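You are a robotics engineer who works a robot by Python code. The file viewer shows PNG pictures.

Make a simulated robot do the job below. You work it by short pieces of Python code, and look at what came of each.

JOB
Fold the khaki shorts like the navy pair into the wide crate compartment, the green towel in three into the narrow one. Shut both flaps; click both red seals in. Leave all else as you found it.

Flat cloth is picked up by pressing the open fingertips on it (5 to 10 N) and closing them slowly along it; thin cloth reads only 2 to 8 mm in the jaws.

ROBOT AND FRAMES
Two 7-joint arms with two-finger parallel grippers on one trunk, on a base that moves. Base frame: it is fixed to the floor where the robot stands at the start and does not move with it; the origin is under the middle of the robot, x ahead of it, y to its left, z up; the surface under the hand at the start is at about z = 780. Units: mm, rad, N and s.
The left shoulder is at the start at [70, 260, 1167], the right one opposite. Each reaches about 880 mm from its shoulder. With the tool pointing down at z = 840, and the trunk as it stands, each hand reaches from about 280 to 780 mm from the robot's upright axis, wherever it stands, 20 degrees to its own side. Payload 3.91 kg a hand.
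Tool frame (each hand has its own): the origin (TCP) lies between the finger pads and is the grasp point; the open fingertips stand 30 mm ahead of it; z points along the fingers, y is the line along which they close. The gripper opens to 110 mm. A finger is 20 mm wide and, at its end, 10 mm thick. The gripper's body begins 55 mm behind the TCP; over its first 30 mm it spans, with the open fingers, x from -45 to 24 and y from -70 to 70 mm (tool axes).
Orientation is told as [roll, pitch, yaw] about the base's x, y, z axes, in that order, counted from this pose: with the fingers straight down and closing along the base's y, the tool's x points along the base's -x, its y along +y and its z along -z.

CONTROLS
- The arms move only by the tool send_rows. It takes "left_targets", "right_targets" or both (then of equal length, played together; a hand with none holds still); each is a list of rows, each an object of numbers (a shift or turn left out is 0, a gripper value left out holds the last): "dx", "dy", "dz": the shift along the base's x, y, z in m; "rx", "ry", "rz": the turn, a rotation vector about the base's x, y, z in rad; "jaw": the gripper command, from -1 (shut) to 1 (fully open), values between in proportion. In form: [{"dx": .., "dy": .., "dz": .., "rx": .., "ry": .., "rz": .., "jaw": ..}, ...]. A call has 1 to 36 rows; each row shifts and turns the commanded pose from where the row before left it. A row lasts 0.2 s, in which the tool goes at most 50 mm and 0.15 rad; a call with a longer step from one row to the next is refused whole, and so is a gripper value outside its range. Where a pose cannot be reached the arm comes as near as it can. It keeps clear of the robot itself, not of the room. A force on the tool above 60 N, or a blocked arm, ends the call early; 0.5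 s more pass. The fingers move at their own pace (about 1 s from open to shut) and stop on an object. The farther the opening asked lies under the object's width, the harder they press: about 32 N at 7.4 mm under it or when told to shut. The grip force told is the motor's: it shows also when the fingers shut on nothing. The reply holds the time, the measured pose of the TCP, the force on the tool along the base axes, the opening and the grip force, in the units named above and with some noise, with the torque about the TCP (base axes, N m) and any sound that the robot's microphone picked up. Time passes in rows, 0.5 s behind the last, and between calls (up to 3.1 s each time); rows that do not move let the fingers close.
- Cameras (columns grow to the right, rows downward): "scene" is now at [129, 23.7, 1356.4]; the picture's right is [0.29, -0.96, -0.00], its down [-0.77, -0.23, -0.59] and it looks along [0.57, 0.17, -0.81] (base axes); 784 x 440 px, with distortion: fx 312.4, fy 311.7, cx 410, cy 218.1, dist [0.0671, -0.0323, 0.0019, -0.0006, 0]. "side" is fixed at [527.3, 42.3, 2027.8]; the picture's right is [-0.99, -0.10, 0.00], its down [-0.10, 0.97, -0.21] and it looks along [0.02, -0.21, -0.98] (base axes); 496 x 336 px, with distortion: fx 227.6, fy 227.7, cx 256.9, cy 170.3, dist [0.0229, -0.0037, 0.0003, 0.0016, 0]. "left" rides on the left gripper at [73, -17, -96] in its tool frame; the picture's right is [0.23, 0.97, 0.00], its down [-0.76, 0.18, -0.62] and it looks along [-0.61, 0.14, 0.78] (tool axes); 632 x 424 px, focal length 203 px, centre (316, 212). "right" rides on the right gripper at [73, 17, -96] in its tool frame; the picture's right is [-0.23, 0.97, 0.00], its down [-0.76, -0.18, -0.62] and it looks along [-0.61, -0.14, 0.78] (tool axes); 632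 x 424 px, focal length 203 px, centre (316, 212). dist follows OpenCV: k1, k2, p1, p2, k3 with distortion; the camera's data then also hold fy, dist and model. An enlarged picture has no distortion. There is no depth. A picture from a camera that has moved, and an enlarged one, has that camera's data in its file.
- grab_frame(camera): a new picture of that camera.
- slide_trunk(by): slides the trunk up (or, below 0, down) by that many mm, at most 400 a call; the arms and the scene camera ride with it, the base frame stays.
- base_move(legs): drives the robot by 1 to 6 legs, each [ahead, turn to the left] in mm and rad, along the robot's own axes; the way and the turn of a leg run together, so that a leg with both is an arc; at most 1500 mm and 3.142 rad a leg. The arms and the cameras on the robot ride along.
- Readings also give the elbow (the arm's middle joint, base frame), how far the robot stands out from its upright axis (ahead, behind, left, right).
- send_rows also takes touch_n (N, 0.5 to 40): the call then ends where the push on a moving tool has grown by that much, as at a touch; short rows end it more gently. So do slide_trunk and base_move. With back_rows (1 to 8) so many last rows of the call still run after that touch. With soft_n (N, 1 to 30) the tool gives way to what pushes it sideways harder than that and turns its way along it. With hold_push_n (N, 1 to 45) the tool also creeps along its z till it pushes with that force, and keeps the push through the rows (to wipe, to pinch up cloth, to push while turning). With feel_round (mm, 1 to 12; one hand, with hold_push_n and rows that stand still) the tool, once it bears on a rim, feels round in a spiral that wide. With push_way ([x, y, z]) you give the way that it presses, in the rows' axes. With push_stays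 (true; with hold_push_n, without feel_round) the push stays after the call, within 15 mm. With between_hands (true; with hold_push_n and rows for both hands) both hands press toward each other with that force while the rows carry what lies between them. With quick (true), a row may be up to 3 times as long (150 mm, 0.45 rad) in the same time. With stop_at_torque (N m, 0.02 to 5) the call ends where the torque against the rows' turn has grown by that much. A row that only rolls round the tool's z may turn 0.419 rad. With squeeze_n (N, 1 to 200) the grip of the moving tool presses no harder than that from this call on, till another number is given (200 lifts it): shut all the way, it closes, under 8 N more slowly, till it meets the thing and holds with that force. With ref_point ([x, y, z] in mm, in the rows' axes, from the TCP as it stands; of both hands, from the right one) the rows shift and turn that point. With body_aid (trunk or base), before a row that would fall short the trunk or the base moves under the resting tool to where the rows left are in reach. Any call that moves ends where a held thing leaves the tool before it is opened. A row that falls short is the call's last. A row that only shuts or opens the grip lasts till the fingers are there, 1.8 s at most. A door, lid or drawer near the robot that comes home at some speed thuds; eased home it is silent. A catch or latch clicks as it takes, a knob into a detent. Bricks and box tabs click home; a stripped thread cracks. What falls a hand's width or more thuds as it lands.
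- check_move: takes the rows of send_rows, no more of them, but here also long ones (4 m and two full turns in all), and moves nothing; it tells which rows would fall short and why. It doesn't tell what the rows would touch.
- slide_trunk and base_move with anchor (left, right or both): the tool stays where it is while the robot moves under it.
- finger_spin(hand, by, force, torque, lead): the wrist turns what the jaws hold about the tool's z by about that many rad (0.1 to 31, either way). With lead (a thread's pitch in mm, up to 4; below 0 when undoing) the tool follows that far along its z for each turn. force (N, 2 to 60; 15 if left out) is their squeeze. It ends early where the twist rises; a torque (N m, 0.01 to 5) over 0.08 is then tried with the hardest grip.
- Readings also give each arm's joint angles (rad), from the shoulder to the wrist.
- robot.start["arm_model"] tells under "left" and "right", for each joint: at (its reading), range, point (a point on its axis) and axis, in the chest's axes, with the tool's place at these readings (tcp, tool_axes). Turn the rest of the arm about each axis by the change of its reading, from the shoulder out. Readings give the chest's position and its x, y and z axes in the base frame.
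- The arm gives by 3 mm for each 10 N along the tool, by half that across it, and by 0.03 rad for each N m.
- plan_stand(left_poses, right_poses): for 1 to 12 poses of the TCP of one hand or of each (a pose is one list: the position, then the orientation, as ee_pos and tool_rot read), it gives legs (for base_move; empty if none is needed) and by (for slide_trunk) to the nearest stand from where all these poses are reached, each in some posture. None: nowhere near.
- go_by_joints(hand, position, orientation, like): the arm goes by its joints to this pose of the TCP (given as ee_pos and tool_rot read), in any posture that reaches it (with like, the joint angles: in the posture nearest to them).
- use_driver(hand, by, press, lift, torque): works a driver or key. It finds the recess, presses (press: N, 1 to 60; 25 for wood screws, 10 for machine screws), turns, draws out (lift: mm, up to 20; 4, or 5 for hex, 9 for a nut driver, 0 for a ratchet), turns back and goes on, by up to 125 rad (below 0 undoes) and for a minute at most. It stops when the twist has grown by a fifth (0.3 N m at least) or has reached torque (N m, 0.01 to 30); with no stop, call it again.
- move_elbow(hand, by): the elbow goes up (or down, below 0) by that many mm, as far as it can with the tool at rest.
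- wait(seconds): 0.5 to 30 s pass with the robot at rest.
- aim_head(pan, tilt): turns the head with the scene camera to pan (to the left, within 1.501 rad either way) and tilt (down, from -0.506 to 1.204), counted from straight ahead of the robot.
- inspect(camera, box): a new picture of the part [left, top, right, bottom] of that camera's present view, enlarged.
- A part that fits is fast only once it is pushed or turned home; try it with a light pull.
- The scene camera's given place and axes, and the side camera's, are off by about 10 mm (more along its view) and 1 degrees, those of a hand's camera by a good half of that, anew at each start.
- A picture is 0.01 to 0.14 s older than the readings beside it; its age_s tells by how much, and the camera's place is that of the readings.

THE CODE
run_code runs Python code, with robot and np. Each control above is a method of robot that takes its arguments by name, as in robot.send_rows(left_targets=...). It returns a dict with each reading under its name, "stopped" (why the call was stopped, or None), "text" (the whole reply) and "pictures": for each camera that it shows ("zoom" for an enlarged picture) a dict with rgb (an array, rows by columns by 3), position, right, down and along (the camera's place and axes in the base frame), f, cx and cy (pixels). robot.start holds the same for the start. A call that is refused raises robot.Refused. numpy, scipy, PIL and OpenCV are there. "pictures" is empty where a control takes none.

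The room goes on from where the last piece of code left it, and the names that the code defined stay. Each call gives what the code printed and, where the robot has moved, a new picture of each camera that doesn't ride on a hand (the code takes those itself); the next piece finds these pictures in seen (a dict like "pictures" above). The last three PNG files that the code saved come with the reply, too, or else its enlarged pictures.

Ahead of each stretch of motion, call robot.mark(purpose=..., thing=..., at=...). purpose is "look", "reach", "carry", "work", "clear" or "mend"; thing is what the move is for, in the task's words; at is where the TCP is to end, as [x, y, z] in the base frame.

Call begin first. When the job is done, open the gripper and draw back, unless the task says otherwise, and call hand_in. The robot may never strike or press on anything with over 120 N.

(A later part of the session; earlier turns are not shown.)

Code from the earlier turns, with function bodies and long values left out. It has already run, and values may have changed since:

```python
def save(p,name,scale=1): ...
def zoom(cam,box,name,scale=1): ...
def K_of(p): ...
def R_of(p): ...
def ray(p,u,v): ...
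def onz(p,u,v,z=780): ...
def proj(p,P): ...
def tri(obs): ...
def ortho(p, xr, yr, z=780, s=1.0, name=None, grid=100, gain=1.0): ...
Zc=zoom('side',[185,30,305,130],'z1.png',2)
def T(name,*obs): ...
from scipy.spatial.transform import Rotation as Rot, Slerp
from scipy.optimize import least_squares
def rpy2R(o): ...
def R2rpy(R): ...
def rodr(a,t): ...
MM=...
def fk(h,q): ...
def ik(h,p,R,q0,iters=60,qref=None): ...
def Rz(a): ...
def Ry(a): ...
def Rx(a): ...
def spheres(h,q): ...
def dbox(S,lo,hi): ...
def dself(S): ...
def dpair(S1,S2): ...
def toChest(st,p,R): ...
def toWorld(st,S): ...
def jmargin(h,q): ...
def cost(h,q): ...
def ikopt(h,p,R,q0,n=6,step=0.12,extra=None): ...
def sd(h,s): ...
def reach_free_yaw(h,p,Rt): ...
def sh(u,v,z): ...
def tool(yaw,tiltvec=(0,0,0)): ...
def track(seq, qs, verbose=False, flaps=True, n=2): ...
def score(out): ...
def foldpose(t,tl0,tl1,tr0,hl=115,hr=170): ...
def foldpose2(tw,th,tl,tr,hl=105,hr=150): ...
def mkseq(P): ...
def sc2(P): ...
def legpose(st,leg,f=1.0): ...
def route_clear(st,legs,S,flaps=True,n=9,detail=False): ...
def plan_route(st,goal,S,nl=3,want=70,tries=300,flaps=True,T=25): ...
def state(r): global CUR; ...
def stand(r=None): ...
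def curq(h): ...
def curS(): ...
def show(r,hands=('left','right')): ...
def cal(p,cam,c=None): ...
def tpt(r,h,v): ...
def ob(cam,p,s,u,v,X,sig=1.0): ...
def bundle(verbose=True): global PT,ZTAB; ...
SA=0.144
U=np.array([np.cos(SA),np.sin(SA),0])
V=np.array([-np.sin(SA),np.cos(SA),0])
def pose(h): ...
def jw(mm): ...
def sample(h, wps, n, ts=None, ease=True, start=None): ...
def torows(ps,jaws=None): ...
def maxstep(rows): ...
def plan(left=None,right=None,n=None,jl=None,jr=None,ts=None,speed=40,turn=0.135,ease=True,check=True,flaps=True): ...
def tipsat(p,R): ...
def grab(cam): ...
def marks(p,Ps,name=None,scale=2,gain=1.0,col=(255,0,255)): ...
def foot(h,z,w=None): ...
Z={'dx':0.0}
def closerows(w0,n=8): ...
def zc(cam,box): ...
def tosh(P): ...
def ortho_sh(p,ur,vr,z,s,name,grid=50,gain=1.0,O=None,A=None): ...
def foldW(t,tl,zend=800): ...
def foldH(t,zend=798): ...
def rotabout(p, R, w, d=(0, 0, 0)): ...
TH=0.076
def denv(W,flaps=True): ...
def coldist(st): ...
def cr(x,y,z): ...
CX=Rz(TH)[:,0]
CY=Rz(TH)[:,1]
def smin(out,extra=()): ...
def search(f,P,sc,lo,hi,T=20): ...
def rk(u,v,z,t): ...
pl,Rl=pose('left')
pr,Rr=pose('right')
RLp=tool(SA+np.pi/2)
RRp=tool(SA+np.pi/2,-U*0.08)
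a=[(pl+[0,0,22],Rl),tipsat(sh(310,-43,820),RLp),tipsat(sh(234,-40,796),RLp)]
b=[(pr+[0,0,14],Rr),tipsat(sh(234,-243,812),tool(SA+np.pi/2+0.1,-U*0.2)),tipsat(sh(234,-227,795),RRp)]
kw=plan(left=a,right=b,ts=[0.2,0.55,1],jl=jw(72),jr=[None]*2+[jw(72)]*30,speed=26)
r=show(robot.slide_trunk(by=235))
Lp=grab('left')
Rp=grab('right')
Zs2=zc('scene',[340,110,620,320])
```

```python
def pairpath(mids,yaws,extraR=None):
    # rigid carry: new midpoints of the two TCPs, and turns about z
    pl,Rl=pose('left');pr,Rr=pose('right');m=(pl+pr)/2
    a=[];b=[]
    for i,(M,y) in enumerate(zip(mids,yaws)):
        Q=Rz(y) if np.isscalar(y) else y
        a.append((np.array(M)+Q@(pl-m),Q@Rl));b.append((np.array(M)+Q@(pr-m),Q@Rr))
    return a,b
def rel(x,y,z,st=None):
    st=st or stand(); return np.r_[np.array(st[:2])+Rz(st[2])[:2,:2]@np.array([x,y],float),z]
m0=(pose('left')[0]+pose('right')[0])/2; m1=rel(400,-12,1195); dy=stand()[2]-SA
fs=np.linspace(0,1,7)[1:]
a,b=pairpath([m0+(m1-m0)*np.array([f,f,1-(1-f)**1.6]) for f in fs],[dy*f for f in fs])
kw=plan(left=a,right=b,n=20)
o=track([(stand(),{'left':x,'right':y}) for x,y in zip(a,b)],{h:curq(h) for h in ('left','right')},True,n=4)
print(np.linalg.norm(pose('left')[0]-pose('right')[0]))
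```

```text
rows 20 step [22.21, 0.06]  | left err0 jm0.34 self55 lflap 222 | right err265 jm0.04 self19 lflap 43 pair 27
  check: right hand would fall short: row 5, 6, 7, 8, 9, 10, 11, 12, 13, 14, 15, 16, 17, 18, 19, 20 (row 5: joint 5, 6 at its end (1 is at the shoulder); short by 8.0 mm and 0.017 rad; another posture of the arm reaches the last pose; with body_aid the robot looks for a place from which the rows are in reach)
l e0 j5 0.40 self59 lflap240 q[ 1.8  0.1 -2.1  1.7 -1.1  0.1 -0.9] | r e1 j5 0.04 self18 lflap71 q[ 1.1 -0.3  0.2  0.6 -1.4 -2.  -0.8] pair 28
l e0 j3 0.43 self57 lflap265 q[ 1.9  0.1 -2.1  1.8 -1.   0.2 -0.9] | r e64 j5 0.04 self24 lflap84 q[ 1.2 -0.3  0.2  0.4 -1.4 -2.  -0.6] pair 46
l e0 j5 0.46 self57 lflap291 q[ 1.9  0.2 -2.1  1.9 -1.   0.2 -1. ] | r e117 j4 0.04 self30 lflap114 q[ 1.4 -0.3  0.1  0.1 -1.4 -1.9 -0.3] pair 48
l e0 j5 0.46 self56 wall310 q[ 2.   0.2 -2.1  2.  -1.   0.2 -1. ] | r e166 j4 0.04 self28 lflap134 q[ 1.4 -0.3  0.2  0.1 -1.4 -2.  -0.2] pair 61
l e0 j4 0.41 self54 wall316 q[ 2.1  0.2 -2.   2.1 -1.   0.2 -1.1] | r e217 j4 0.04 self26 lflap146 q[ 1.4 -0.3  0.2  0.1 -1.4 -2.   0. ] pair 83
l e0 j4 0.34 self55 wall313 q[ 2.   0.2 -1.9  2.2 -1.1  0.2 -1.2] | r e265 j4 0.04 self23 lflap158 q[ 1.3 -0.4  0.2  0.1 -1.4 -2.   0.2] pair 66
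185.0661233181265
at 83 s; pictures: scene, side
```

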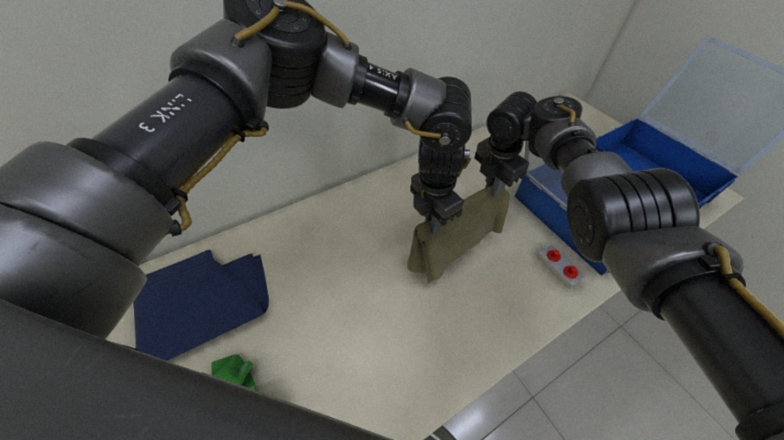

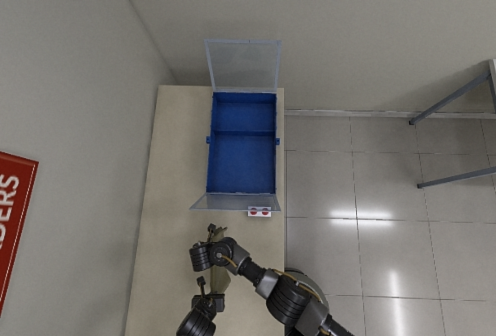

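```python
def selfmotion(h,p,R,q,target=-2.1):
    out=[];q=np.array(q,float)
    m=MM[h];old=m['rng'].copy();m['rng'][:]=[-9,9]
    q,e,ea=ik(h,p,R,q);prev=None
    for i in range(60):
        x,Rr,P,A=fk(h,q); J=np.vstack([np.cross(A,x-P).T/300,A.T]); nv=np.linalg.svd(J)[2][-1]
        if prev is None: nv*=np.sign(nv[2]*(target-q[2]))
        else: nv*=np.sign(nv@prev)
        prev=nv; out.append((q.copy(),P[3].copy()))
        if q[2]<target: break
        q,e,ea=ik(h,p,R,q+0.15*nv)
    m['rng'][:]=old
    return out
x,R,_,_=fk('right',curq('right'))
for d in ([0,0,0],[-30,-20,0]):
    print(d)
    for q,e in selfmotion('right',x+d,R,curq('right'))[::2]: print('  ',np.round(q,2).tolist(),e,round(jmargin('right',q).min(),2),round(dself(spheres('right',q))),round(dpair(spheres('right',q),spheres('left',curq('left')))))
```

```text
[0, 0, 0]
   [1.19, -0.24, -0.3, 0.3, -0.8, -1.39, -1.34] [ 420.4 -161.  -106.7] 0.16 26 28
   [1.29, -0.26, -0.39, 0.1, -0.81, -1.24, -1.32] [ 425.9 -150.4  -72.9] 0.06 25 28
   [1.37, -0.3, -0.41, -0.09, -0.7, -1.14, -1.43] [ 425.5 -135.2  -44.9] -0.12 23 28
   [1.41, -0.34, -0.35, -0.21, -0.52, -1.1, -1.61] [ 423.7 -125.3  -27.2] -0.25 21 28
   [1.44, -0.36, -0.26, -0.29, -0.32, -1.09, -1.8] [ 422.4 -120.3  -16.3] -0.32 20 28
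   [1.45, -0.37, -0.16, -0.32, -0.12, -1.09, -1.99] [ 421.8 -118.3  -10.9] -0.36 19 28
   [1.45, -0.38, -0.06, -0.33, 0.09, -1.09, -2.18] [ 421.5 -117.4  -10.7] -0.36 19 28
   [1.44, -0.39, 0.02, -0.29, 0.3, -1.09, -2.37] [ 420.8 -116.3  -15.8] -0.33 19 28
   [1.41, -0.41, 0.09, -0.22, 0.5, -1.1, -2.56] [ 418.9 -113.4  -26.9] -0.25 18 21
   [1.35, -0.43, 0.12, -0.09, 0.69, -1.13, -2.74] [ 414.3 -107.2  -45.7] -0.13 16 11
   [1.26, -0.44, 0.06, 0.08, 0.81, -1.23, -2.86] [405.8 -99.5 -73.7] -0.04 12 3
   [1.17, -0.43, -0.09, 0.26, 0.82, -1.36, -2.86] [ 396.7  -98.3 -105.3] -0.03 9 0
   [1.09, -0.4, -0.22, 0.43, 0.73, -1.49, -2.76] [ 389.9 -106.2 -134. ] 0.0 8 4
   [1.03, -0.36, -0.29, 0.55, 0.57, -1.58, -2.6] [ 385.7 -118.6 -155.8] 0.04 8 13
   [0.99, -0.33, -0.31, 0.64, 0.37, -1.63, -2.41] [ 383.6 -130.2 -169.5] 0.08 10 26
   [0.98, -0.3, -0.29, 0.68, 0.15, -1.65, -2.22] [ 383.6 -139.3 -176.1] 0.1 11 28
   [0.98, -0.28, -0.25, 0.69, -0.08, -1.65, -2.02] [ 386.  -146.4 -176.6] 0.12 13 28
   [1.0, -0.27, -0.22, 0.66, -0.3, -1.64, -1.83] [ 391.1 -152.3 -171. ] 0.13 16 28
   [1.04, -0.26, -0.2, 0.59, -0.51, -1.6, -1.64] [ 399.2 -157.6 -158.5] 0.14 19 28
   [1.1, -0.24, -0.22, 0.47, -0.69, -1.52, -1.47] [ 409.7 -161.9 -137.6] 0.16 23 28
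   [1.19, -0.24, -0.29, 0.3, -0.81, -1.4, -1.34] [ 420.1 -161.3 -108.1] 0.16 26 28
   [1.29, -0.26, -0.39, 0.11, -0.82, -1.24, -1.32] [ 425.8 -151.   -74.2] 0.07 25 28
   [1.36, -0.3, -0.41, -0.08, -0.71, -1.14, -1.43] [ 425.6 -135.7  -45.8] -0.12 23 28
   [1.41, -0.34, -0.35, -0.21, -0.53, -1.1, -1.6] [ 423.7 -125.5  -27.7] -0.24 21 28
   [1.44, -0.36, -0.26, -0.29, -0.33, -1.09, -1.79] [ 422.4 -120.5  -16.6] -0.32 20 28
   [1.45, -0.37, -0.16, -0.32, -0.12, -1.09, -1.98] [ 421.8 -118.3  -11. ] -0.36 19 28
   [1.45, -0.38, -0.07, -0.33, 0.08, -1.09, -2.17] [ 421.5 -117.5  -10.6] -0.36 19 28
   [1.44, -0.39, 0.02, -0.3, 0.29, -1.09, -2.36] [ 420.9 -116.4  -15.5] -0.33 19 28
   [1.41, -0.41, 0.09, -0.22, 0.5, -1.1, -2.55] [ 419.  -113.6  -26.3] -0.26 18 22
   [1.35, -0.42, 0.12, -0.1, 0.68, -1.13, -2.73] [ 414.6 -107.6  -44.8] -0.14 16 12
[-30, -20, 0]
   [1.11, -0.19, -0.23, 0.49, -1.27, -1.51, -0.94] [ 414.9 -182.5 -137.8] 0.2 28 26
   [1.18, -0.17, -0.4, 0.39, -1.32, -1.32, -0.84] [ 423.3 -182.7 -114.6] 0.14 30 26
   [1.24, -0.18, -0.58, 0.31, -1.35, -1.13, -0.77] [ 428.1 -177.2  -94.1] 0.12 31 26
   [1.3, -0.19, -0.78, 0.24, -1.36, -0.93, -0.72] [ 429.7 -166.9  -76.7] 0.11 29 26
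   [1.35, -0.22, -0.97, 0.17, -1.36, -0.72, -0.68] [ 428.2 -151.7  -62.8] 0.11 26 26
   [1.39, -0.28, -1.13, 0.05, -1.34, -0.55, -0.69] [ 422.7 -130.   -51.5] 0.02 21 26
   [1.41, -0.33, -1.06, -0.11, -1.26, -0.58, -0.83] [ 417.6 -113.2  -39.6] -0.14 17 26
   [1.44, -0.36, -0.91, -0.24, -1.14, -0.67, -1.0] [ 415.2 -104.7  -25.9] -0.28 16 26
   [1.47, -0.38, -0.77, -0.36, -1.0, -0.75, -1.17] [413.8 -99.9 -11.4] -0.39 15 26
   [1.51, -0.39, -0.63, -0.45, -0.84, -0.8, -1.34] [413.4 -98.6   2.6] -0.49 14 26
   [1.53, -0.4, -0.5, -0.53, -0.66, -0.85, -1.52] [ 413.9 -100.3   14.9] -0.56 15 26
   [1.56, -0.39, -0.36, -0.58, -0.47, -0.88, -1.69] [ 415.2 -104.4   24.9] -0.62 16 26
   [1.58, -0.39, -0.23, -0.62, -0.27, -0.9, -1.87] [ 417.2 -110.4   31.9] -0.65 17 26
   [1.58, -0.38, -0.1, -0.63, -0.07, -0.9, -2.05] [ 419.9 -117.5   35.5] -0.67 19 26
   [1.58, -0.37, 0.03, -0.63, 0.14, -0.9, -2.22] [ 422.9 -125.    35.3] -0.66 21 26
   [1.57, -0.36, 0.15, -0.61, 0.34, -0.89, -2.4] [ 425.9 -132.2   31.3] -0.64 22 26
   [1.55, -0.35, 0.28, -0.56, 0.54, -0.87, -2.58] [ 428.6 -138.4   23.7] -0.6 24 26
   [1.53, -0.35, 0.4, -0.5, 0.74, -0.83, -2.76] [ 430.6 -142.7   12.8] -0.53 25 26
   [1.49, -0.35, 0.51, -0.41, 0.91, -0.78, -2.94] [ 431.5 -144.7   -0.6] -0.45 26 22
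   [1.46, -0.36, 0.63, -0.3, 1.07, -0.71, -3.12] [ 430.8 -143.6  -15.8] -0.34 26 20
   [1.42, -0.38, 0.75, -0.17, 1.21, -0.63, -3.3] [ 428.  -138.5  -31.6] -0.29 24 23
   [1.38, -0.42, 0.86, -0.0, 1.31, -0.55, -3.47] [ 422.2 -127.   -47.4] -0.47 21 26
   [1.33, -0.46, 0.77, 0.13, 1.35, -0.63, -3.53] [ 413.2 -109.9  -60.1] -0.53 16 18
   [1.28, -0.49, 0.56, 0.2, 1.36, -0.82, -3.51] [404.9 -97.4 -73.3] -0.51 11 9
   [1.22, -0.49, 0.35, 0.27, 1.35, -1.0, -3.47] [397.7 -90.4 -88.5] -0.47 8 3
   [1.16, -0.48, 0.13, 0.33, 1.34, -1.19, -3.42] [ 391.3  -88.3 -106. ] -0.42 6 -7
   [1.1, -0.46, -0.07, 0.41, 1.31, -1.36, -3.35] [ 385.8  -91.4 -125.6] -0.35 5 -13
   [1.04, -0.41, -0.26, 0.5, 1.26, -1.53, -3.25] [ 381.3 -100.4 -146.9] -0.25 5 -13
   [0.99, -0.36, -0.41, 0.62, 1.16, -1.66, -3.12] [ 377.4 -114.9 -168.6] -0.11 5 -8
   [0.94, -0.31, -0.48, 0.74, 1.0, -1.75, -2.94] [ 373.3 -130.9 -187.9] 0.06 7 2
at 83 s; pictures: none, as the robot has not moved
```

```python
for tl in (0.3,0.45):
    Q=Rot.from_rotvec(-V*tl).as_matrix()
    a,b=pairpath([m0+[0,0,15]],[Q])
    o,qs=track([(stand(),{'right':y}) for y in sample('right',b,6)],{'right':curq('right')},n=0)
    sm=selfmotion('right',*toChest(stand(),*b[0]),qs['right'])
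    print(tl,len(sm))
    for q,e in sm[:24:3]+sm[-1:]: print('  ',np.round(q,2).tolist(),e,round(jmargin('right',q).min(),2),round(dself(spheres('right',q))))
for tl in (0.3,0.45):
    Ms=[m0+[0,0,15]]+[m0+(m1-m0)*np.array([f,f,f*0.9+0.1]) for f in fs]
    Qs=[Rot.from_rotvec(-V*tl).as_matrix()]+[Rz(dy*f)@Rot.from_rotvec(-V*tl*min(1,2.2*(1-f))).as_matrix() for f in fs]
    a,b=pairpath(Ms,Qs); kw=plan(left=a,right=b,n=26)
```

```text
0.3 21
   [1.0, -0.14, -0.22, 0.77, -1.19, -1.32, -1.0] [ 401.  -202.4 -176.3] 0.27 29
   [1.09, -0.08, -0.48, 0.7, -1.28, -1.07, -0.78] [ 416.2 -216.6 -149. ] 0.19 36
   [1.18, -0.04, -0.78, 0.68, -1.3, -0.8, -0.6] [ 427.  -225.2 -123.8] 0.17 40
   [1.26, -0.01, -1.08, 0.7, -1.27, -0.53, -0.44] [ 434.8 -230.5 -100.1] 0.19 44
   [1.35, 0.01, -1.39, 0.76, -1.2, -0.28, -0.27] [ 440.8 -234.1  -76.1] 0.26 46
   [1.45, 0.01, -1.69, 0.83, -1.09, -0.06, -0.08] [ 445.3 -235.   -50. ] 0.38 47
   [1.55, -0.0, -1.98, 0.92, -0.92, 0.12, 0.12] [ 447.7 -231.1  -21.8] 0.4 47
   [1.61, -0.03, -2.17, 0.97, -0.79, 0.22, 0.26] [ 447.8 -224.8   -2.9] 0.38 46
0.45 20
   [0.91, -0.09, -0.23, 0.95, -1.19, -1.21, -0.98] [ 384.9 -219.5 -207.8] 0.27 29
   [0.99, -0.0, -0.5, 0.92, -1.25, -0.98, -0.75] [ 401.7 -244.2 -183.5] 0.22 39
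   [1.09, 0.07, -0.8, 0.93, -1.23, -0.73, -0.55] [ 415.8 -263.7 -156.2] 0.24 47
   [1.2, 0.12, -1.11, 0.96, -1.16, -0.5, -0.37] [ 427.7 -277.5 -125.5] 0.3 53
   [1.31, 0.15, -1.42, 1.01, -1.05, -0.3, -0.19] [ 437.5 -284.7  -91.3] 0.41 57
   [1.44, 0.14, -1.72, 1.07, -0.9, -0.12, 0.0] [ 444.7 -283.8  -54.9] 0.54 59
   [1.56, 0.11, -2.02, 1.12, -0.72, 0.02, 0.21] [ 448.8 -273.8  -18.4] 0.51 57
   [1.59, 0.09, -2.12, 1.14, -0.65, 0.06, 0.27] [ 449.3 -268.2   -6.8] 0.45 56
rows 26 step [20.33, 0.07]  | left err0 jm0.27 self42 lflap 217 | right err224 jm0.04 self-12 lflap 37 pair 27
  check: right hand would fall short: row 13, 14, 15, 16, 17, 18, 19, 20, 21, 22, 23, 24, 25, 26 (row 13: joint 6 at its end (1 is at the shoulder); short by 8.0 mm and 0.017 rad; another posture of the arm reaches the last pose; with body_aid the robot looks for a place from which the rows are in reach)
rows 26 step [20.33, 0.11]  | left err0 jm0.19 self34 lflap 216 | right err0 jm0.07 self27 lflap 37 pair 27
  check: every row is in reach
at 83 s; pictures: scene, side
```

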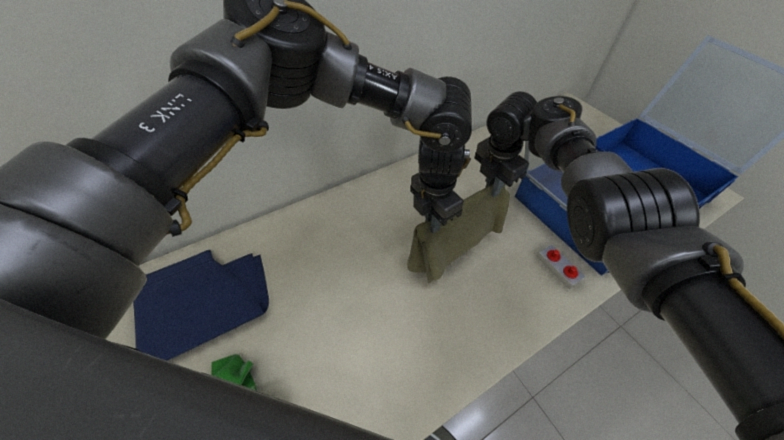

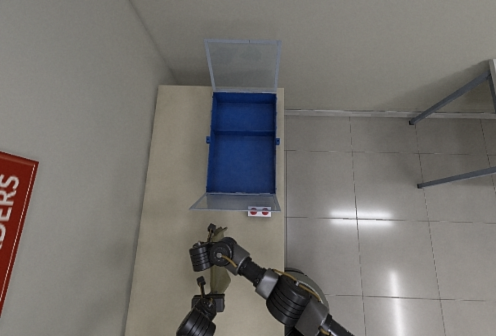

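```python
robot.mark(purpose='carry',thing='folded khaki shorts to the wide compartment',at=cr(95,-69,880).tolist())
r=show(robot.send_rows(**kw))
print(np.linalg.norm(pose('left')[0]-pose('right')[0]),r['right_elbow'])
```

```text
t 89.1 stopped: None stand [228.9, 650.8, -0.763, 1401.6] odo [226.4, 649.7, -0.763]
  left [573.7, 433.1, 1196.6] [0.003, 0.0, 0.805] F [-0.8, -0.6, -1.2] w 8.1 g 20.2 q [2.039, 0.176, -1.944, 2.169, -1.08, 0.23, -1.182]
  right [445.6, 298.6, 1196.1] [-0.003, 0.082, 0.813] F [-0.1, 0.7, -1.6] w 10.0 g 29.0 q [1.991, 0.195, -1.881, 2.183, -1.232, 0.239, 1.946]
   left joints allow a turn about the tool's z of : [1.745, -4.189]
   right joints allow a turn about the tool's z of : [1.047, -4.887]
185.74205231987722 [320.0, 142.0, 1547.0]
at 89 s; pictures: scene, side
```

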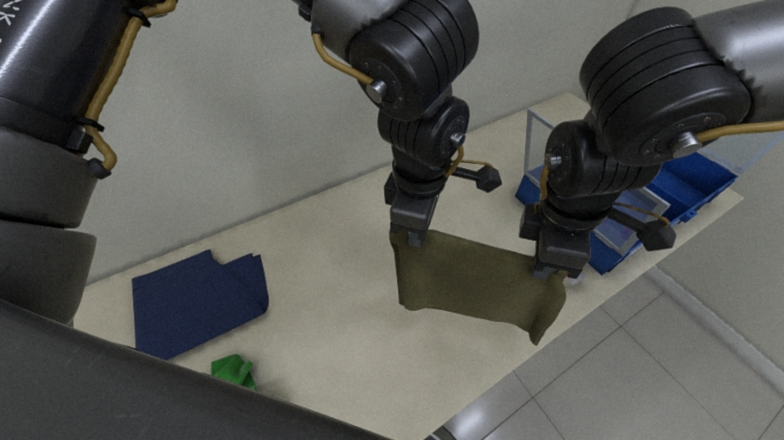

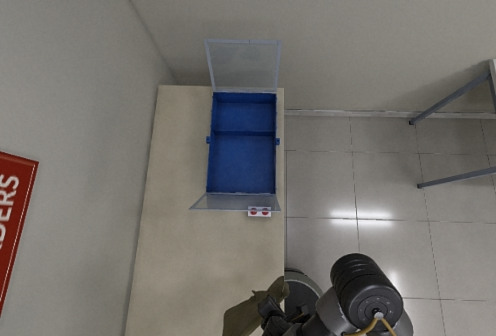

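```python
def clothS(ys,zs,x,r=28):
    return np.array([[x,y,z-stand()[3],r] for y in ys for z in zs],float)
Sx=np.vstack([clothS(np.linspace(120,-165,5),np.linspace(955,1150,4),400),curS()])
goal=(177,-274,0.06)
legs=plan_route(stand(),goal,Sx,tries=500,T=12,want=45)
for L in ([[0,-0.87],[926,0],[0,1.693]],):
    for d in route_clear(stand(),np.array(L,float),Sx,detail=True): print(round(d[0]),d[1],d[2].tolist())
```

```text
1954 25 [[-160.68, -0.61], [958.99, -0.54], [174.86, 1.97]]
1982 25 [[-159.49, -0.58], [836.8, -0.77], [366.43, 2.17]]
2073 25 [[-228.53, -0.41], [913.92, -0.94], [335.18, 2.18]]
2114 25 [[-217.06, -0.58], [718.78, -0.94], [620.67, 2.34]]
65 col [228.9, 650.8, -0.87, 1401.6]
51 col [228.9, 650.8, -0.98, 1401.6]
39 col [228.9, 650.8, -1.09, 1401.6]
28 col [228.9, 650.8, -1.2, 1401.6]
18 col [228.9, 650.8, -1.31, 1401.6]
9 col [228.9, 650.8, -1.42, 1401.6]
-4 col [228.9, 650.8, -1.52, 1401.6]
-31 col [228.9, 650.8, -1.63, 1401.6]
-15 col [221.72, 535.27, -1.63, 1401.6]
1 col [214.53, 419.75, -1.63, 1401.6]
16 col [207.35, 304.22, -1.63, 1401.6]
32 col [200.16, 188.69, -1.63, 1401.6]
48 col [192.98, 73.17, -1.63, 1401.6]
64 col [185.79, -42.36, -1.63, 1401.6]
80 col [178.61, -157.89, -1.63, 1401.6]
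96 col [171.42, -273.41, -1.63, 1401.6]
120 rflap [171.42, -273.41, -1.42, 1401.6]
66 crate [171.42, -273.41, -1.21, 1401.6]
39 crate [171.42, -273.41, -1.0, 1401.6]
39 crate [171.42, -273.41, -0.79, 1401.6]
39 crate [171.42, -273.41, -0.57, 1401.6]
39 crate [171.42, -273.41, -0.36, 1401.6]
58 crate [171.42, -273.41, -0.15, 1401.6]
24 lflap [171.42, -273.41, 0.06, 1401.6]
at 89 s; pictures: none, as the robot has not moved
```

```python
def solve_route(st,goal,L0,wt=None):
    L0=np.array(L0,float);nl=len(L0)
    def res(z):
        s=st
        for L in z.reshape(nl,2): s=legpose(s,L)
        return np.r_[s[0]-goal[0],s[1]-goal[1],(s[2]-goal[2])*500,(z-L0.ravel())*np.tile([1,400],nl)*1e-3*(1 if wt is None else np.ravel(wt))]
    return least_squares(res,L0.ravel(),x_scale=np.tile([400,1],nl)).x.reshape(nl,2)
goal=(172,-280,0.05)
L=solve_route(stand(),goal,[[-200,-0.5],[960,-0.6],[200,1.93]],wt=[[10,10],[1,1],[1,1]]);print(np.round(L,2).tolist())
res=route_clear(stand(),L,Sx,detail=True)
print([(round(d[0]),d[1]) for d in res])
if min(d[0] for d in res)>22:
    r=show(robot.base_move(legs=L.tolist()))
```

```text
[[-200.07, -0.5], [988.89, -0.7], [191.11, 2.02]]
[(87, 'col'), (94, 'col'), (100, 'col'), (104, 'col'), (95, 'legs'), (79, 'legs'), (63, 'legs'), (47, 'legs'), (82, 'col'), (64, 'col'), (50, 'col'), (38, 'col'), (37, 'col'), (49, 'col'), (73, 'col'), (108, 'col'), (167, 'col'), (225, 'col'), (141, 'crate'), (66, 'crate'), (39, 'crate'), (39, 'crate'), (41, 'crate'), (34, 'lflap')]
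t 102.1 stopped: None stand [182.0, -287.7, 0.049, 1401.6] odo [180.7, -290.4, 0.049]
  left [577.1, -187.2, 1196.2] [-0.002, 0.0, 1.621] F [0.0, -0.1, -1.3] w 7.8 g 18.8 q [2.039, 0.175, -1.943, 2.173, -1.082, 0.223, -1.173]
  right [586.7, -372.5, 1195.6] [-0.005, 0.082, 1.625] F [-0.4, 0.2, -1.6] w 9.6 g 28.0 q [1.99, 0.194, -1.881, 2.185, -1.234, 0.236, 1.948]
   cut short : leg 3
at 102 s; pictures: scene, side
```

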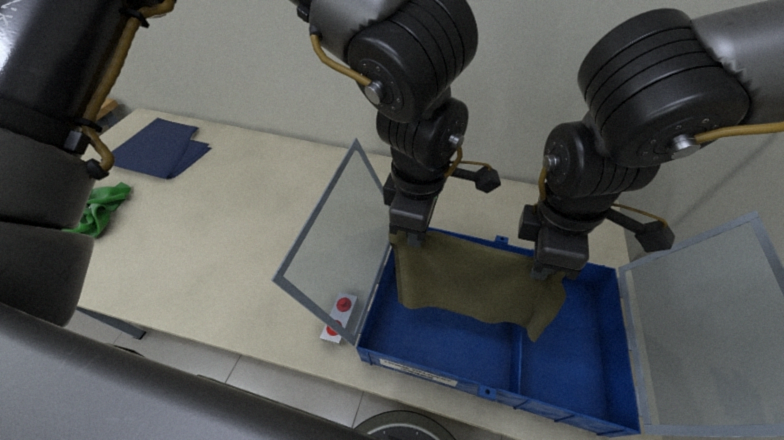

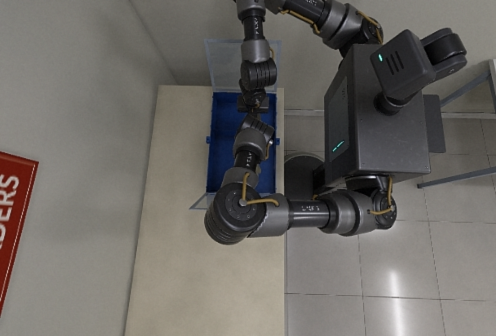

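```python
rim=[cr(x,y,887) for x in (0,348) for y in (0,-554)]+[cr(x,-349,866) for x in (4,344)]+[cr(x,y,784) for x in (4,344) for y in (-4,-347)]
Lp=grab('left');Rp=grab('right')
marks(Lp,rim,'l.png',gain=1.6);marks(Rp,rim,'r.png',gain=1.4);
Zs2=zc('scene',[330,200,680,440]);marks(Zs2,rim,'z1.png',gain=1.4);
```

```text
at 104 s; pictures: l.png, r.png, z1.png
```

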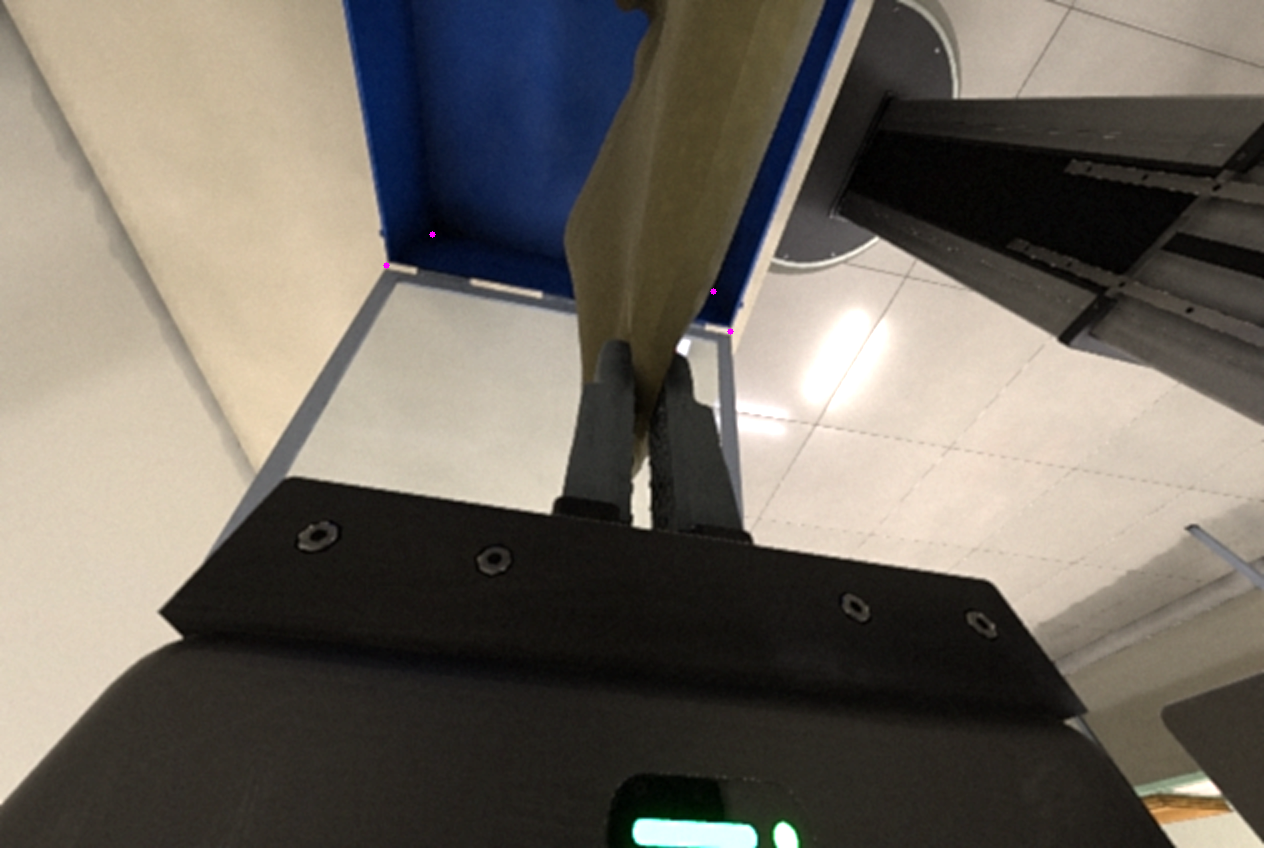

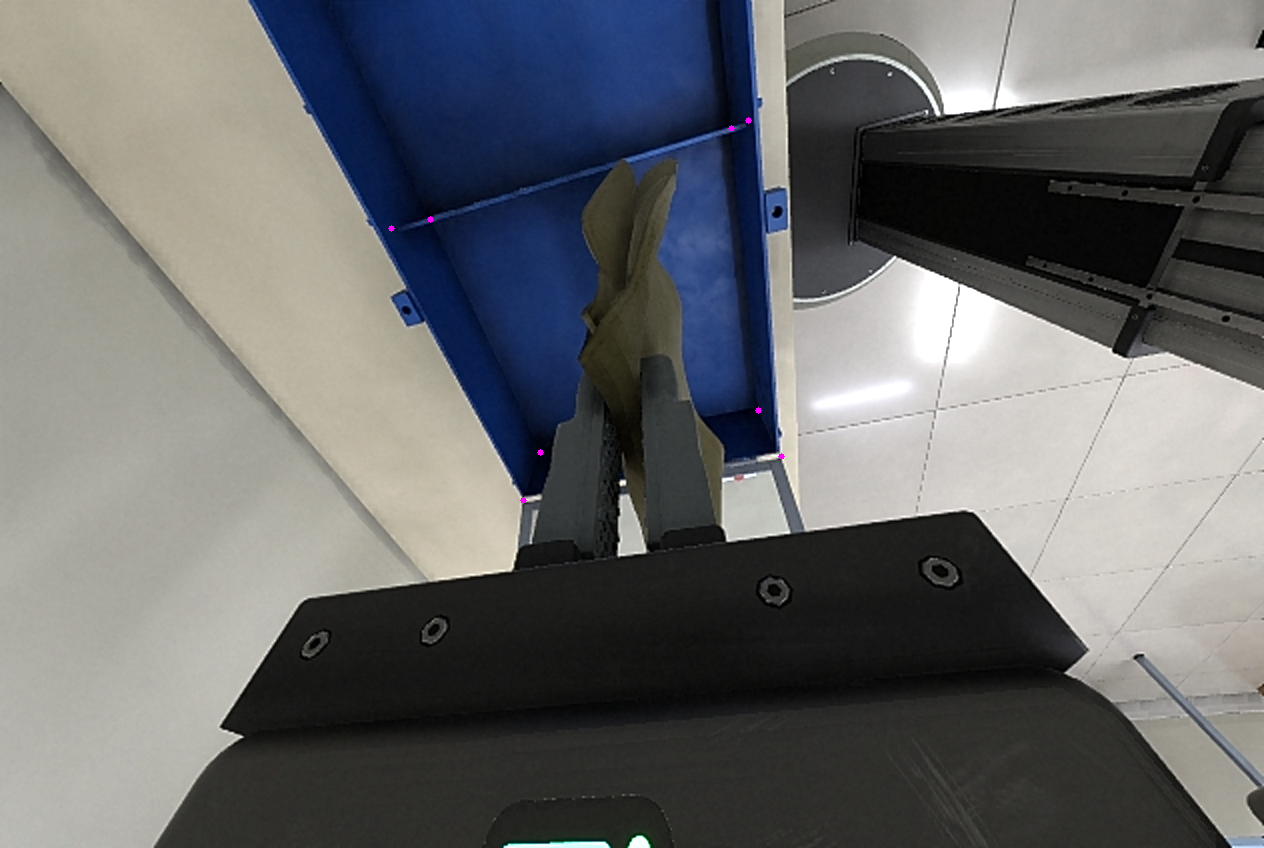

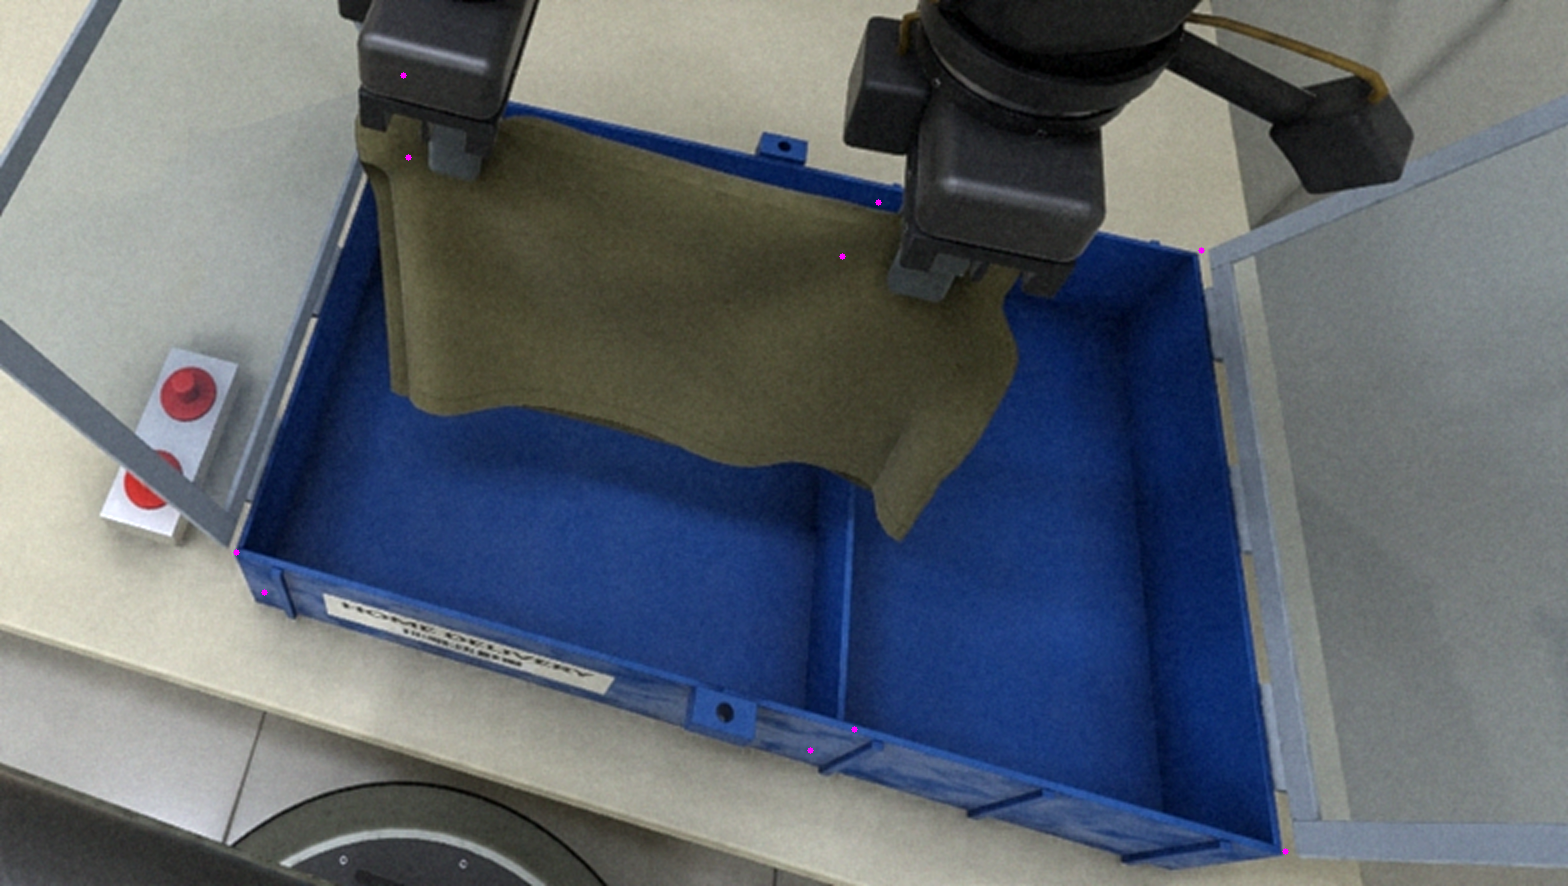

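```python
def intool(h,p,u,v,z):
    P,R=pose(h); o=R.T@(p['position']-P); w=R.T@ray(p,u,v); return o+w*(z-o[2])/w[2]
print('bar corners',intool('left',Lp,287/2,477/2,-55),intool('left',Lp,990/2,581/2,-55))
PIC_B=dict(L=robot.grab_frame(camera='left')['pictures']['left'],R=robot.grab_frame(camera='right')['pictures']['right'],S=robot.inspect(camera='scene',box=[330,200,680,440])['pictures']['zoom'])
ob('scene',PIC_B['S'],2,725,712,'holeN');ob('scene',PIC_B['S'],2,784,145,'holeF');ob('scene',PIC_B['S'],2,236,551,'rimNL');ob('scene',PIC_B['S'],2,1198,253,'rimFR');ob('scene',PIC_B['S'],2,1283,853,'rimNR')
ob('right',PIC_B['R'],2,777,211,'holeN',0.7);ob('right',PIC_B['R'],2,406,309,'holeF',0.7);ob('right',PIC_B['R'],2,780,453,'rimNL',0.8);ob('right',PIC_B['R'],2,523,497,'rimFL',0.8)
ob('left',PIC_B['L'],2,386,263,'rimFL',0.8);ob('left',PIC_B['L'],2,733,328,'rimNL',0.8);ob('side',Zc,2,705,419,'rimNR',1.3)
ZT=[780.4,0.5]
bundle(False); print({k:PT[k] for k in ('rimNL','rimFL','rimNR','rimFR','holeN','holeF','sealN','sealF')})
def shortsat(x,z,tf): 
    return tipsat(cr(x,-71,z),tool(TH+np.pi/2,-CY*tf)),tipsat(cr(x,-258.5,z),Rot.from_rotvec(-CY*tf).as_matrix()@tool(TH+np.pi/2,-CX*0.08))
W=[shortsat(230,1140,0),shortsat(305,1075,0),shortsat(314,1030,0)]
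kw=plan(left=[w[0] for w in W],right=[w[1] for w in W],n=18)
```

```text
bar corners [ 26.2 -54.  -55. ] [ 26.   51.6 -55. ]
{'scene': array([  6.1,   1.4,   4.4, -15.9, -13.7,   1.5]), 'side': array([-2.1, -3.7,  9.1, -3.1,  1.3, -1.5]), 'left': array([-1.5, -2.5,  4.1,  0.2, 10.8, -0.6]), 'right': array([-0. , -7. ,  1.3,  2.4, -4.8,  3.8])} table 780.3
{'rimNL': array([ 453.4, -103.6,  888.6]), 'rimFL': array([799. , -77.6, 887.2]), 'rimNR': array([ 494.5, -652.3,  889.4]), 'rimFR': array([ 840.3, -626.6,  888.2]), 'holeN': array([ 464.6, -379.4,  892.9]), 'holeF': array([ 829.8, -351.5,  892.4]), 'sealN': array([493.2, -13.9, 829.3]), 'sealF': array([553.1, -10.1, 829. ])}
rows 18 step [25.4, 0.0]  | left err0 jm0.37 self55 lflap 99 | right err0 jm0.30 self43 crate 145 pair 27
  check: every row is in reach
at 104 s; pictures: scene, side, 120_zoom.png
```

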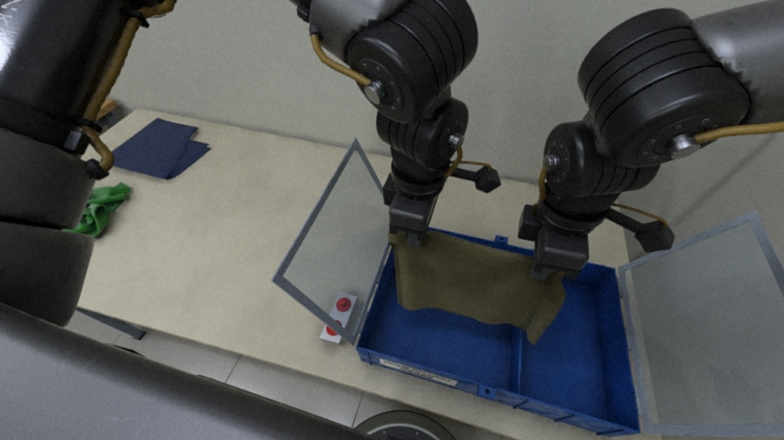

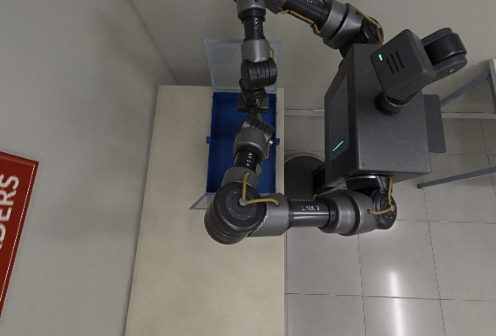

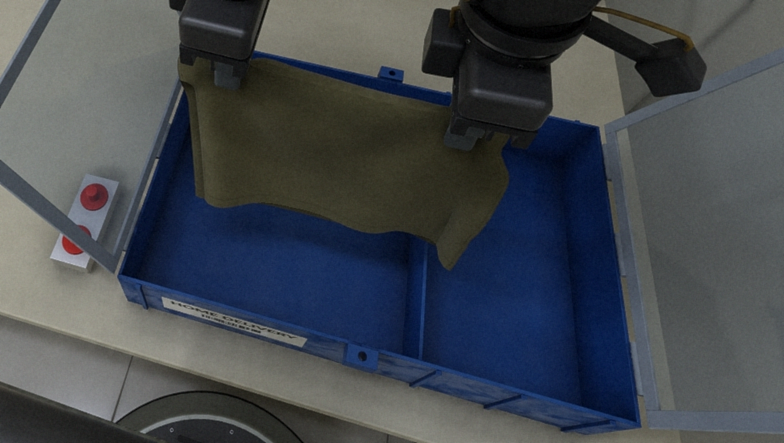

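```python
r=show(robot.send_rows(**kw))
Lp=grab('left');Rp=grab('right')
marks(Lp,[],'l.png',gain=1.8);marks(Rp,[],'r.png',gain=1.4);
Zs2=zc('scene',[340,200,600,400]);marks(Zs2,[],'z1.png',gain=1.6);
```

```text
t 108.7 stopped: None stand [181.8, -288.5, 0.048, 1402.3] odo [180.6, -290.4, 0.049]
  left [770.7, -149.8, 1059.7] [-0.002, -0.002, 1.648] F [-0.2, -0.1, -1.3] w 7.8 g 18.5 q [1.696, 0.087, -2.183, 1.279, -1.021, 0.283, -1.88]
  right [785.1, -334.4, 1060.1] [-0.003, 0.08, 1.649] F [-0.2, 0.1, -1.2] w 9.6 g 27.5 q [1.689, -0.068, -2.229, 1.136, -1.075, 0.344, 1.216]
   left joints allow a turn about the tool's z of : [1.222, -5.061]
   right joints allow a turn about the tool's z of : [1.92, -4.363]
at 109 s; pictures: scene, side, l.png, r.png, z1.png
```

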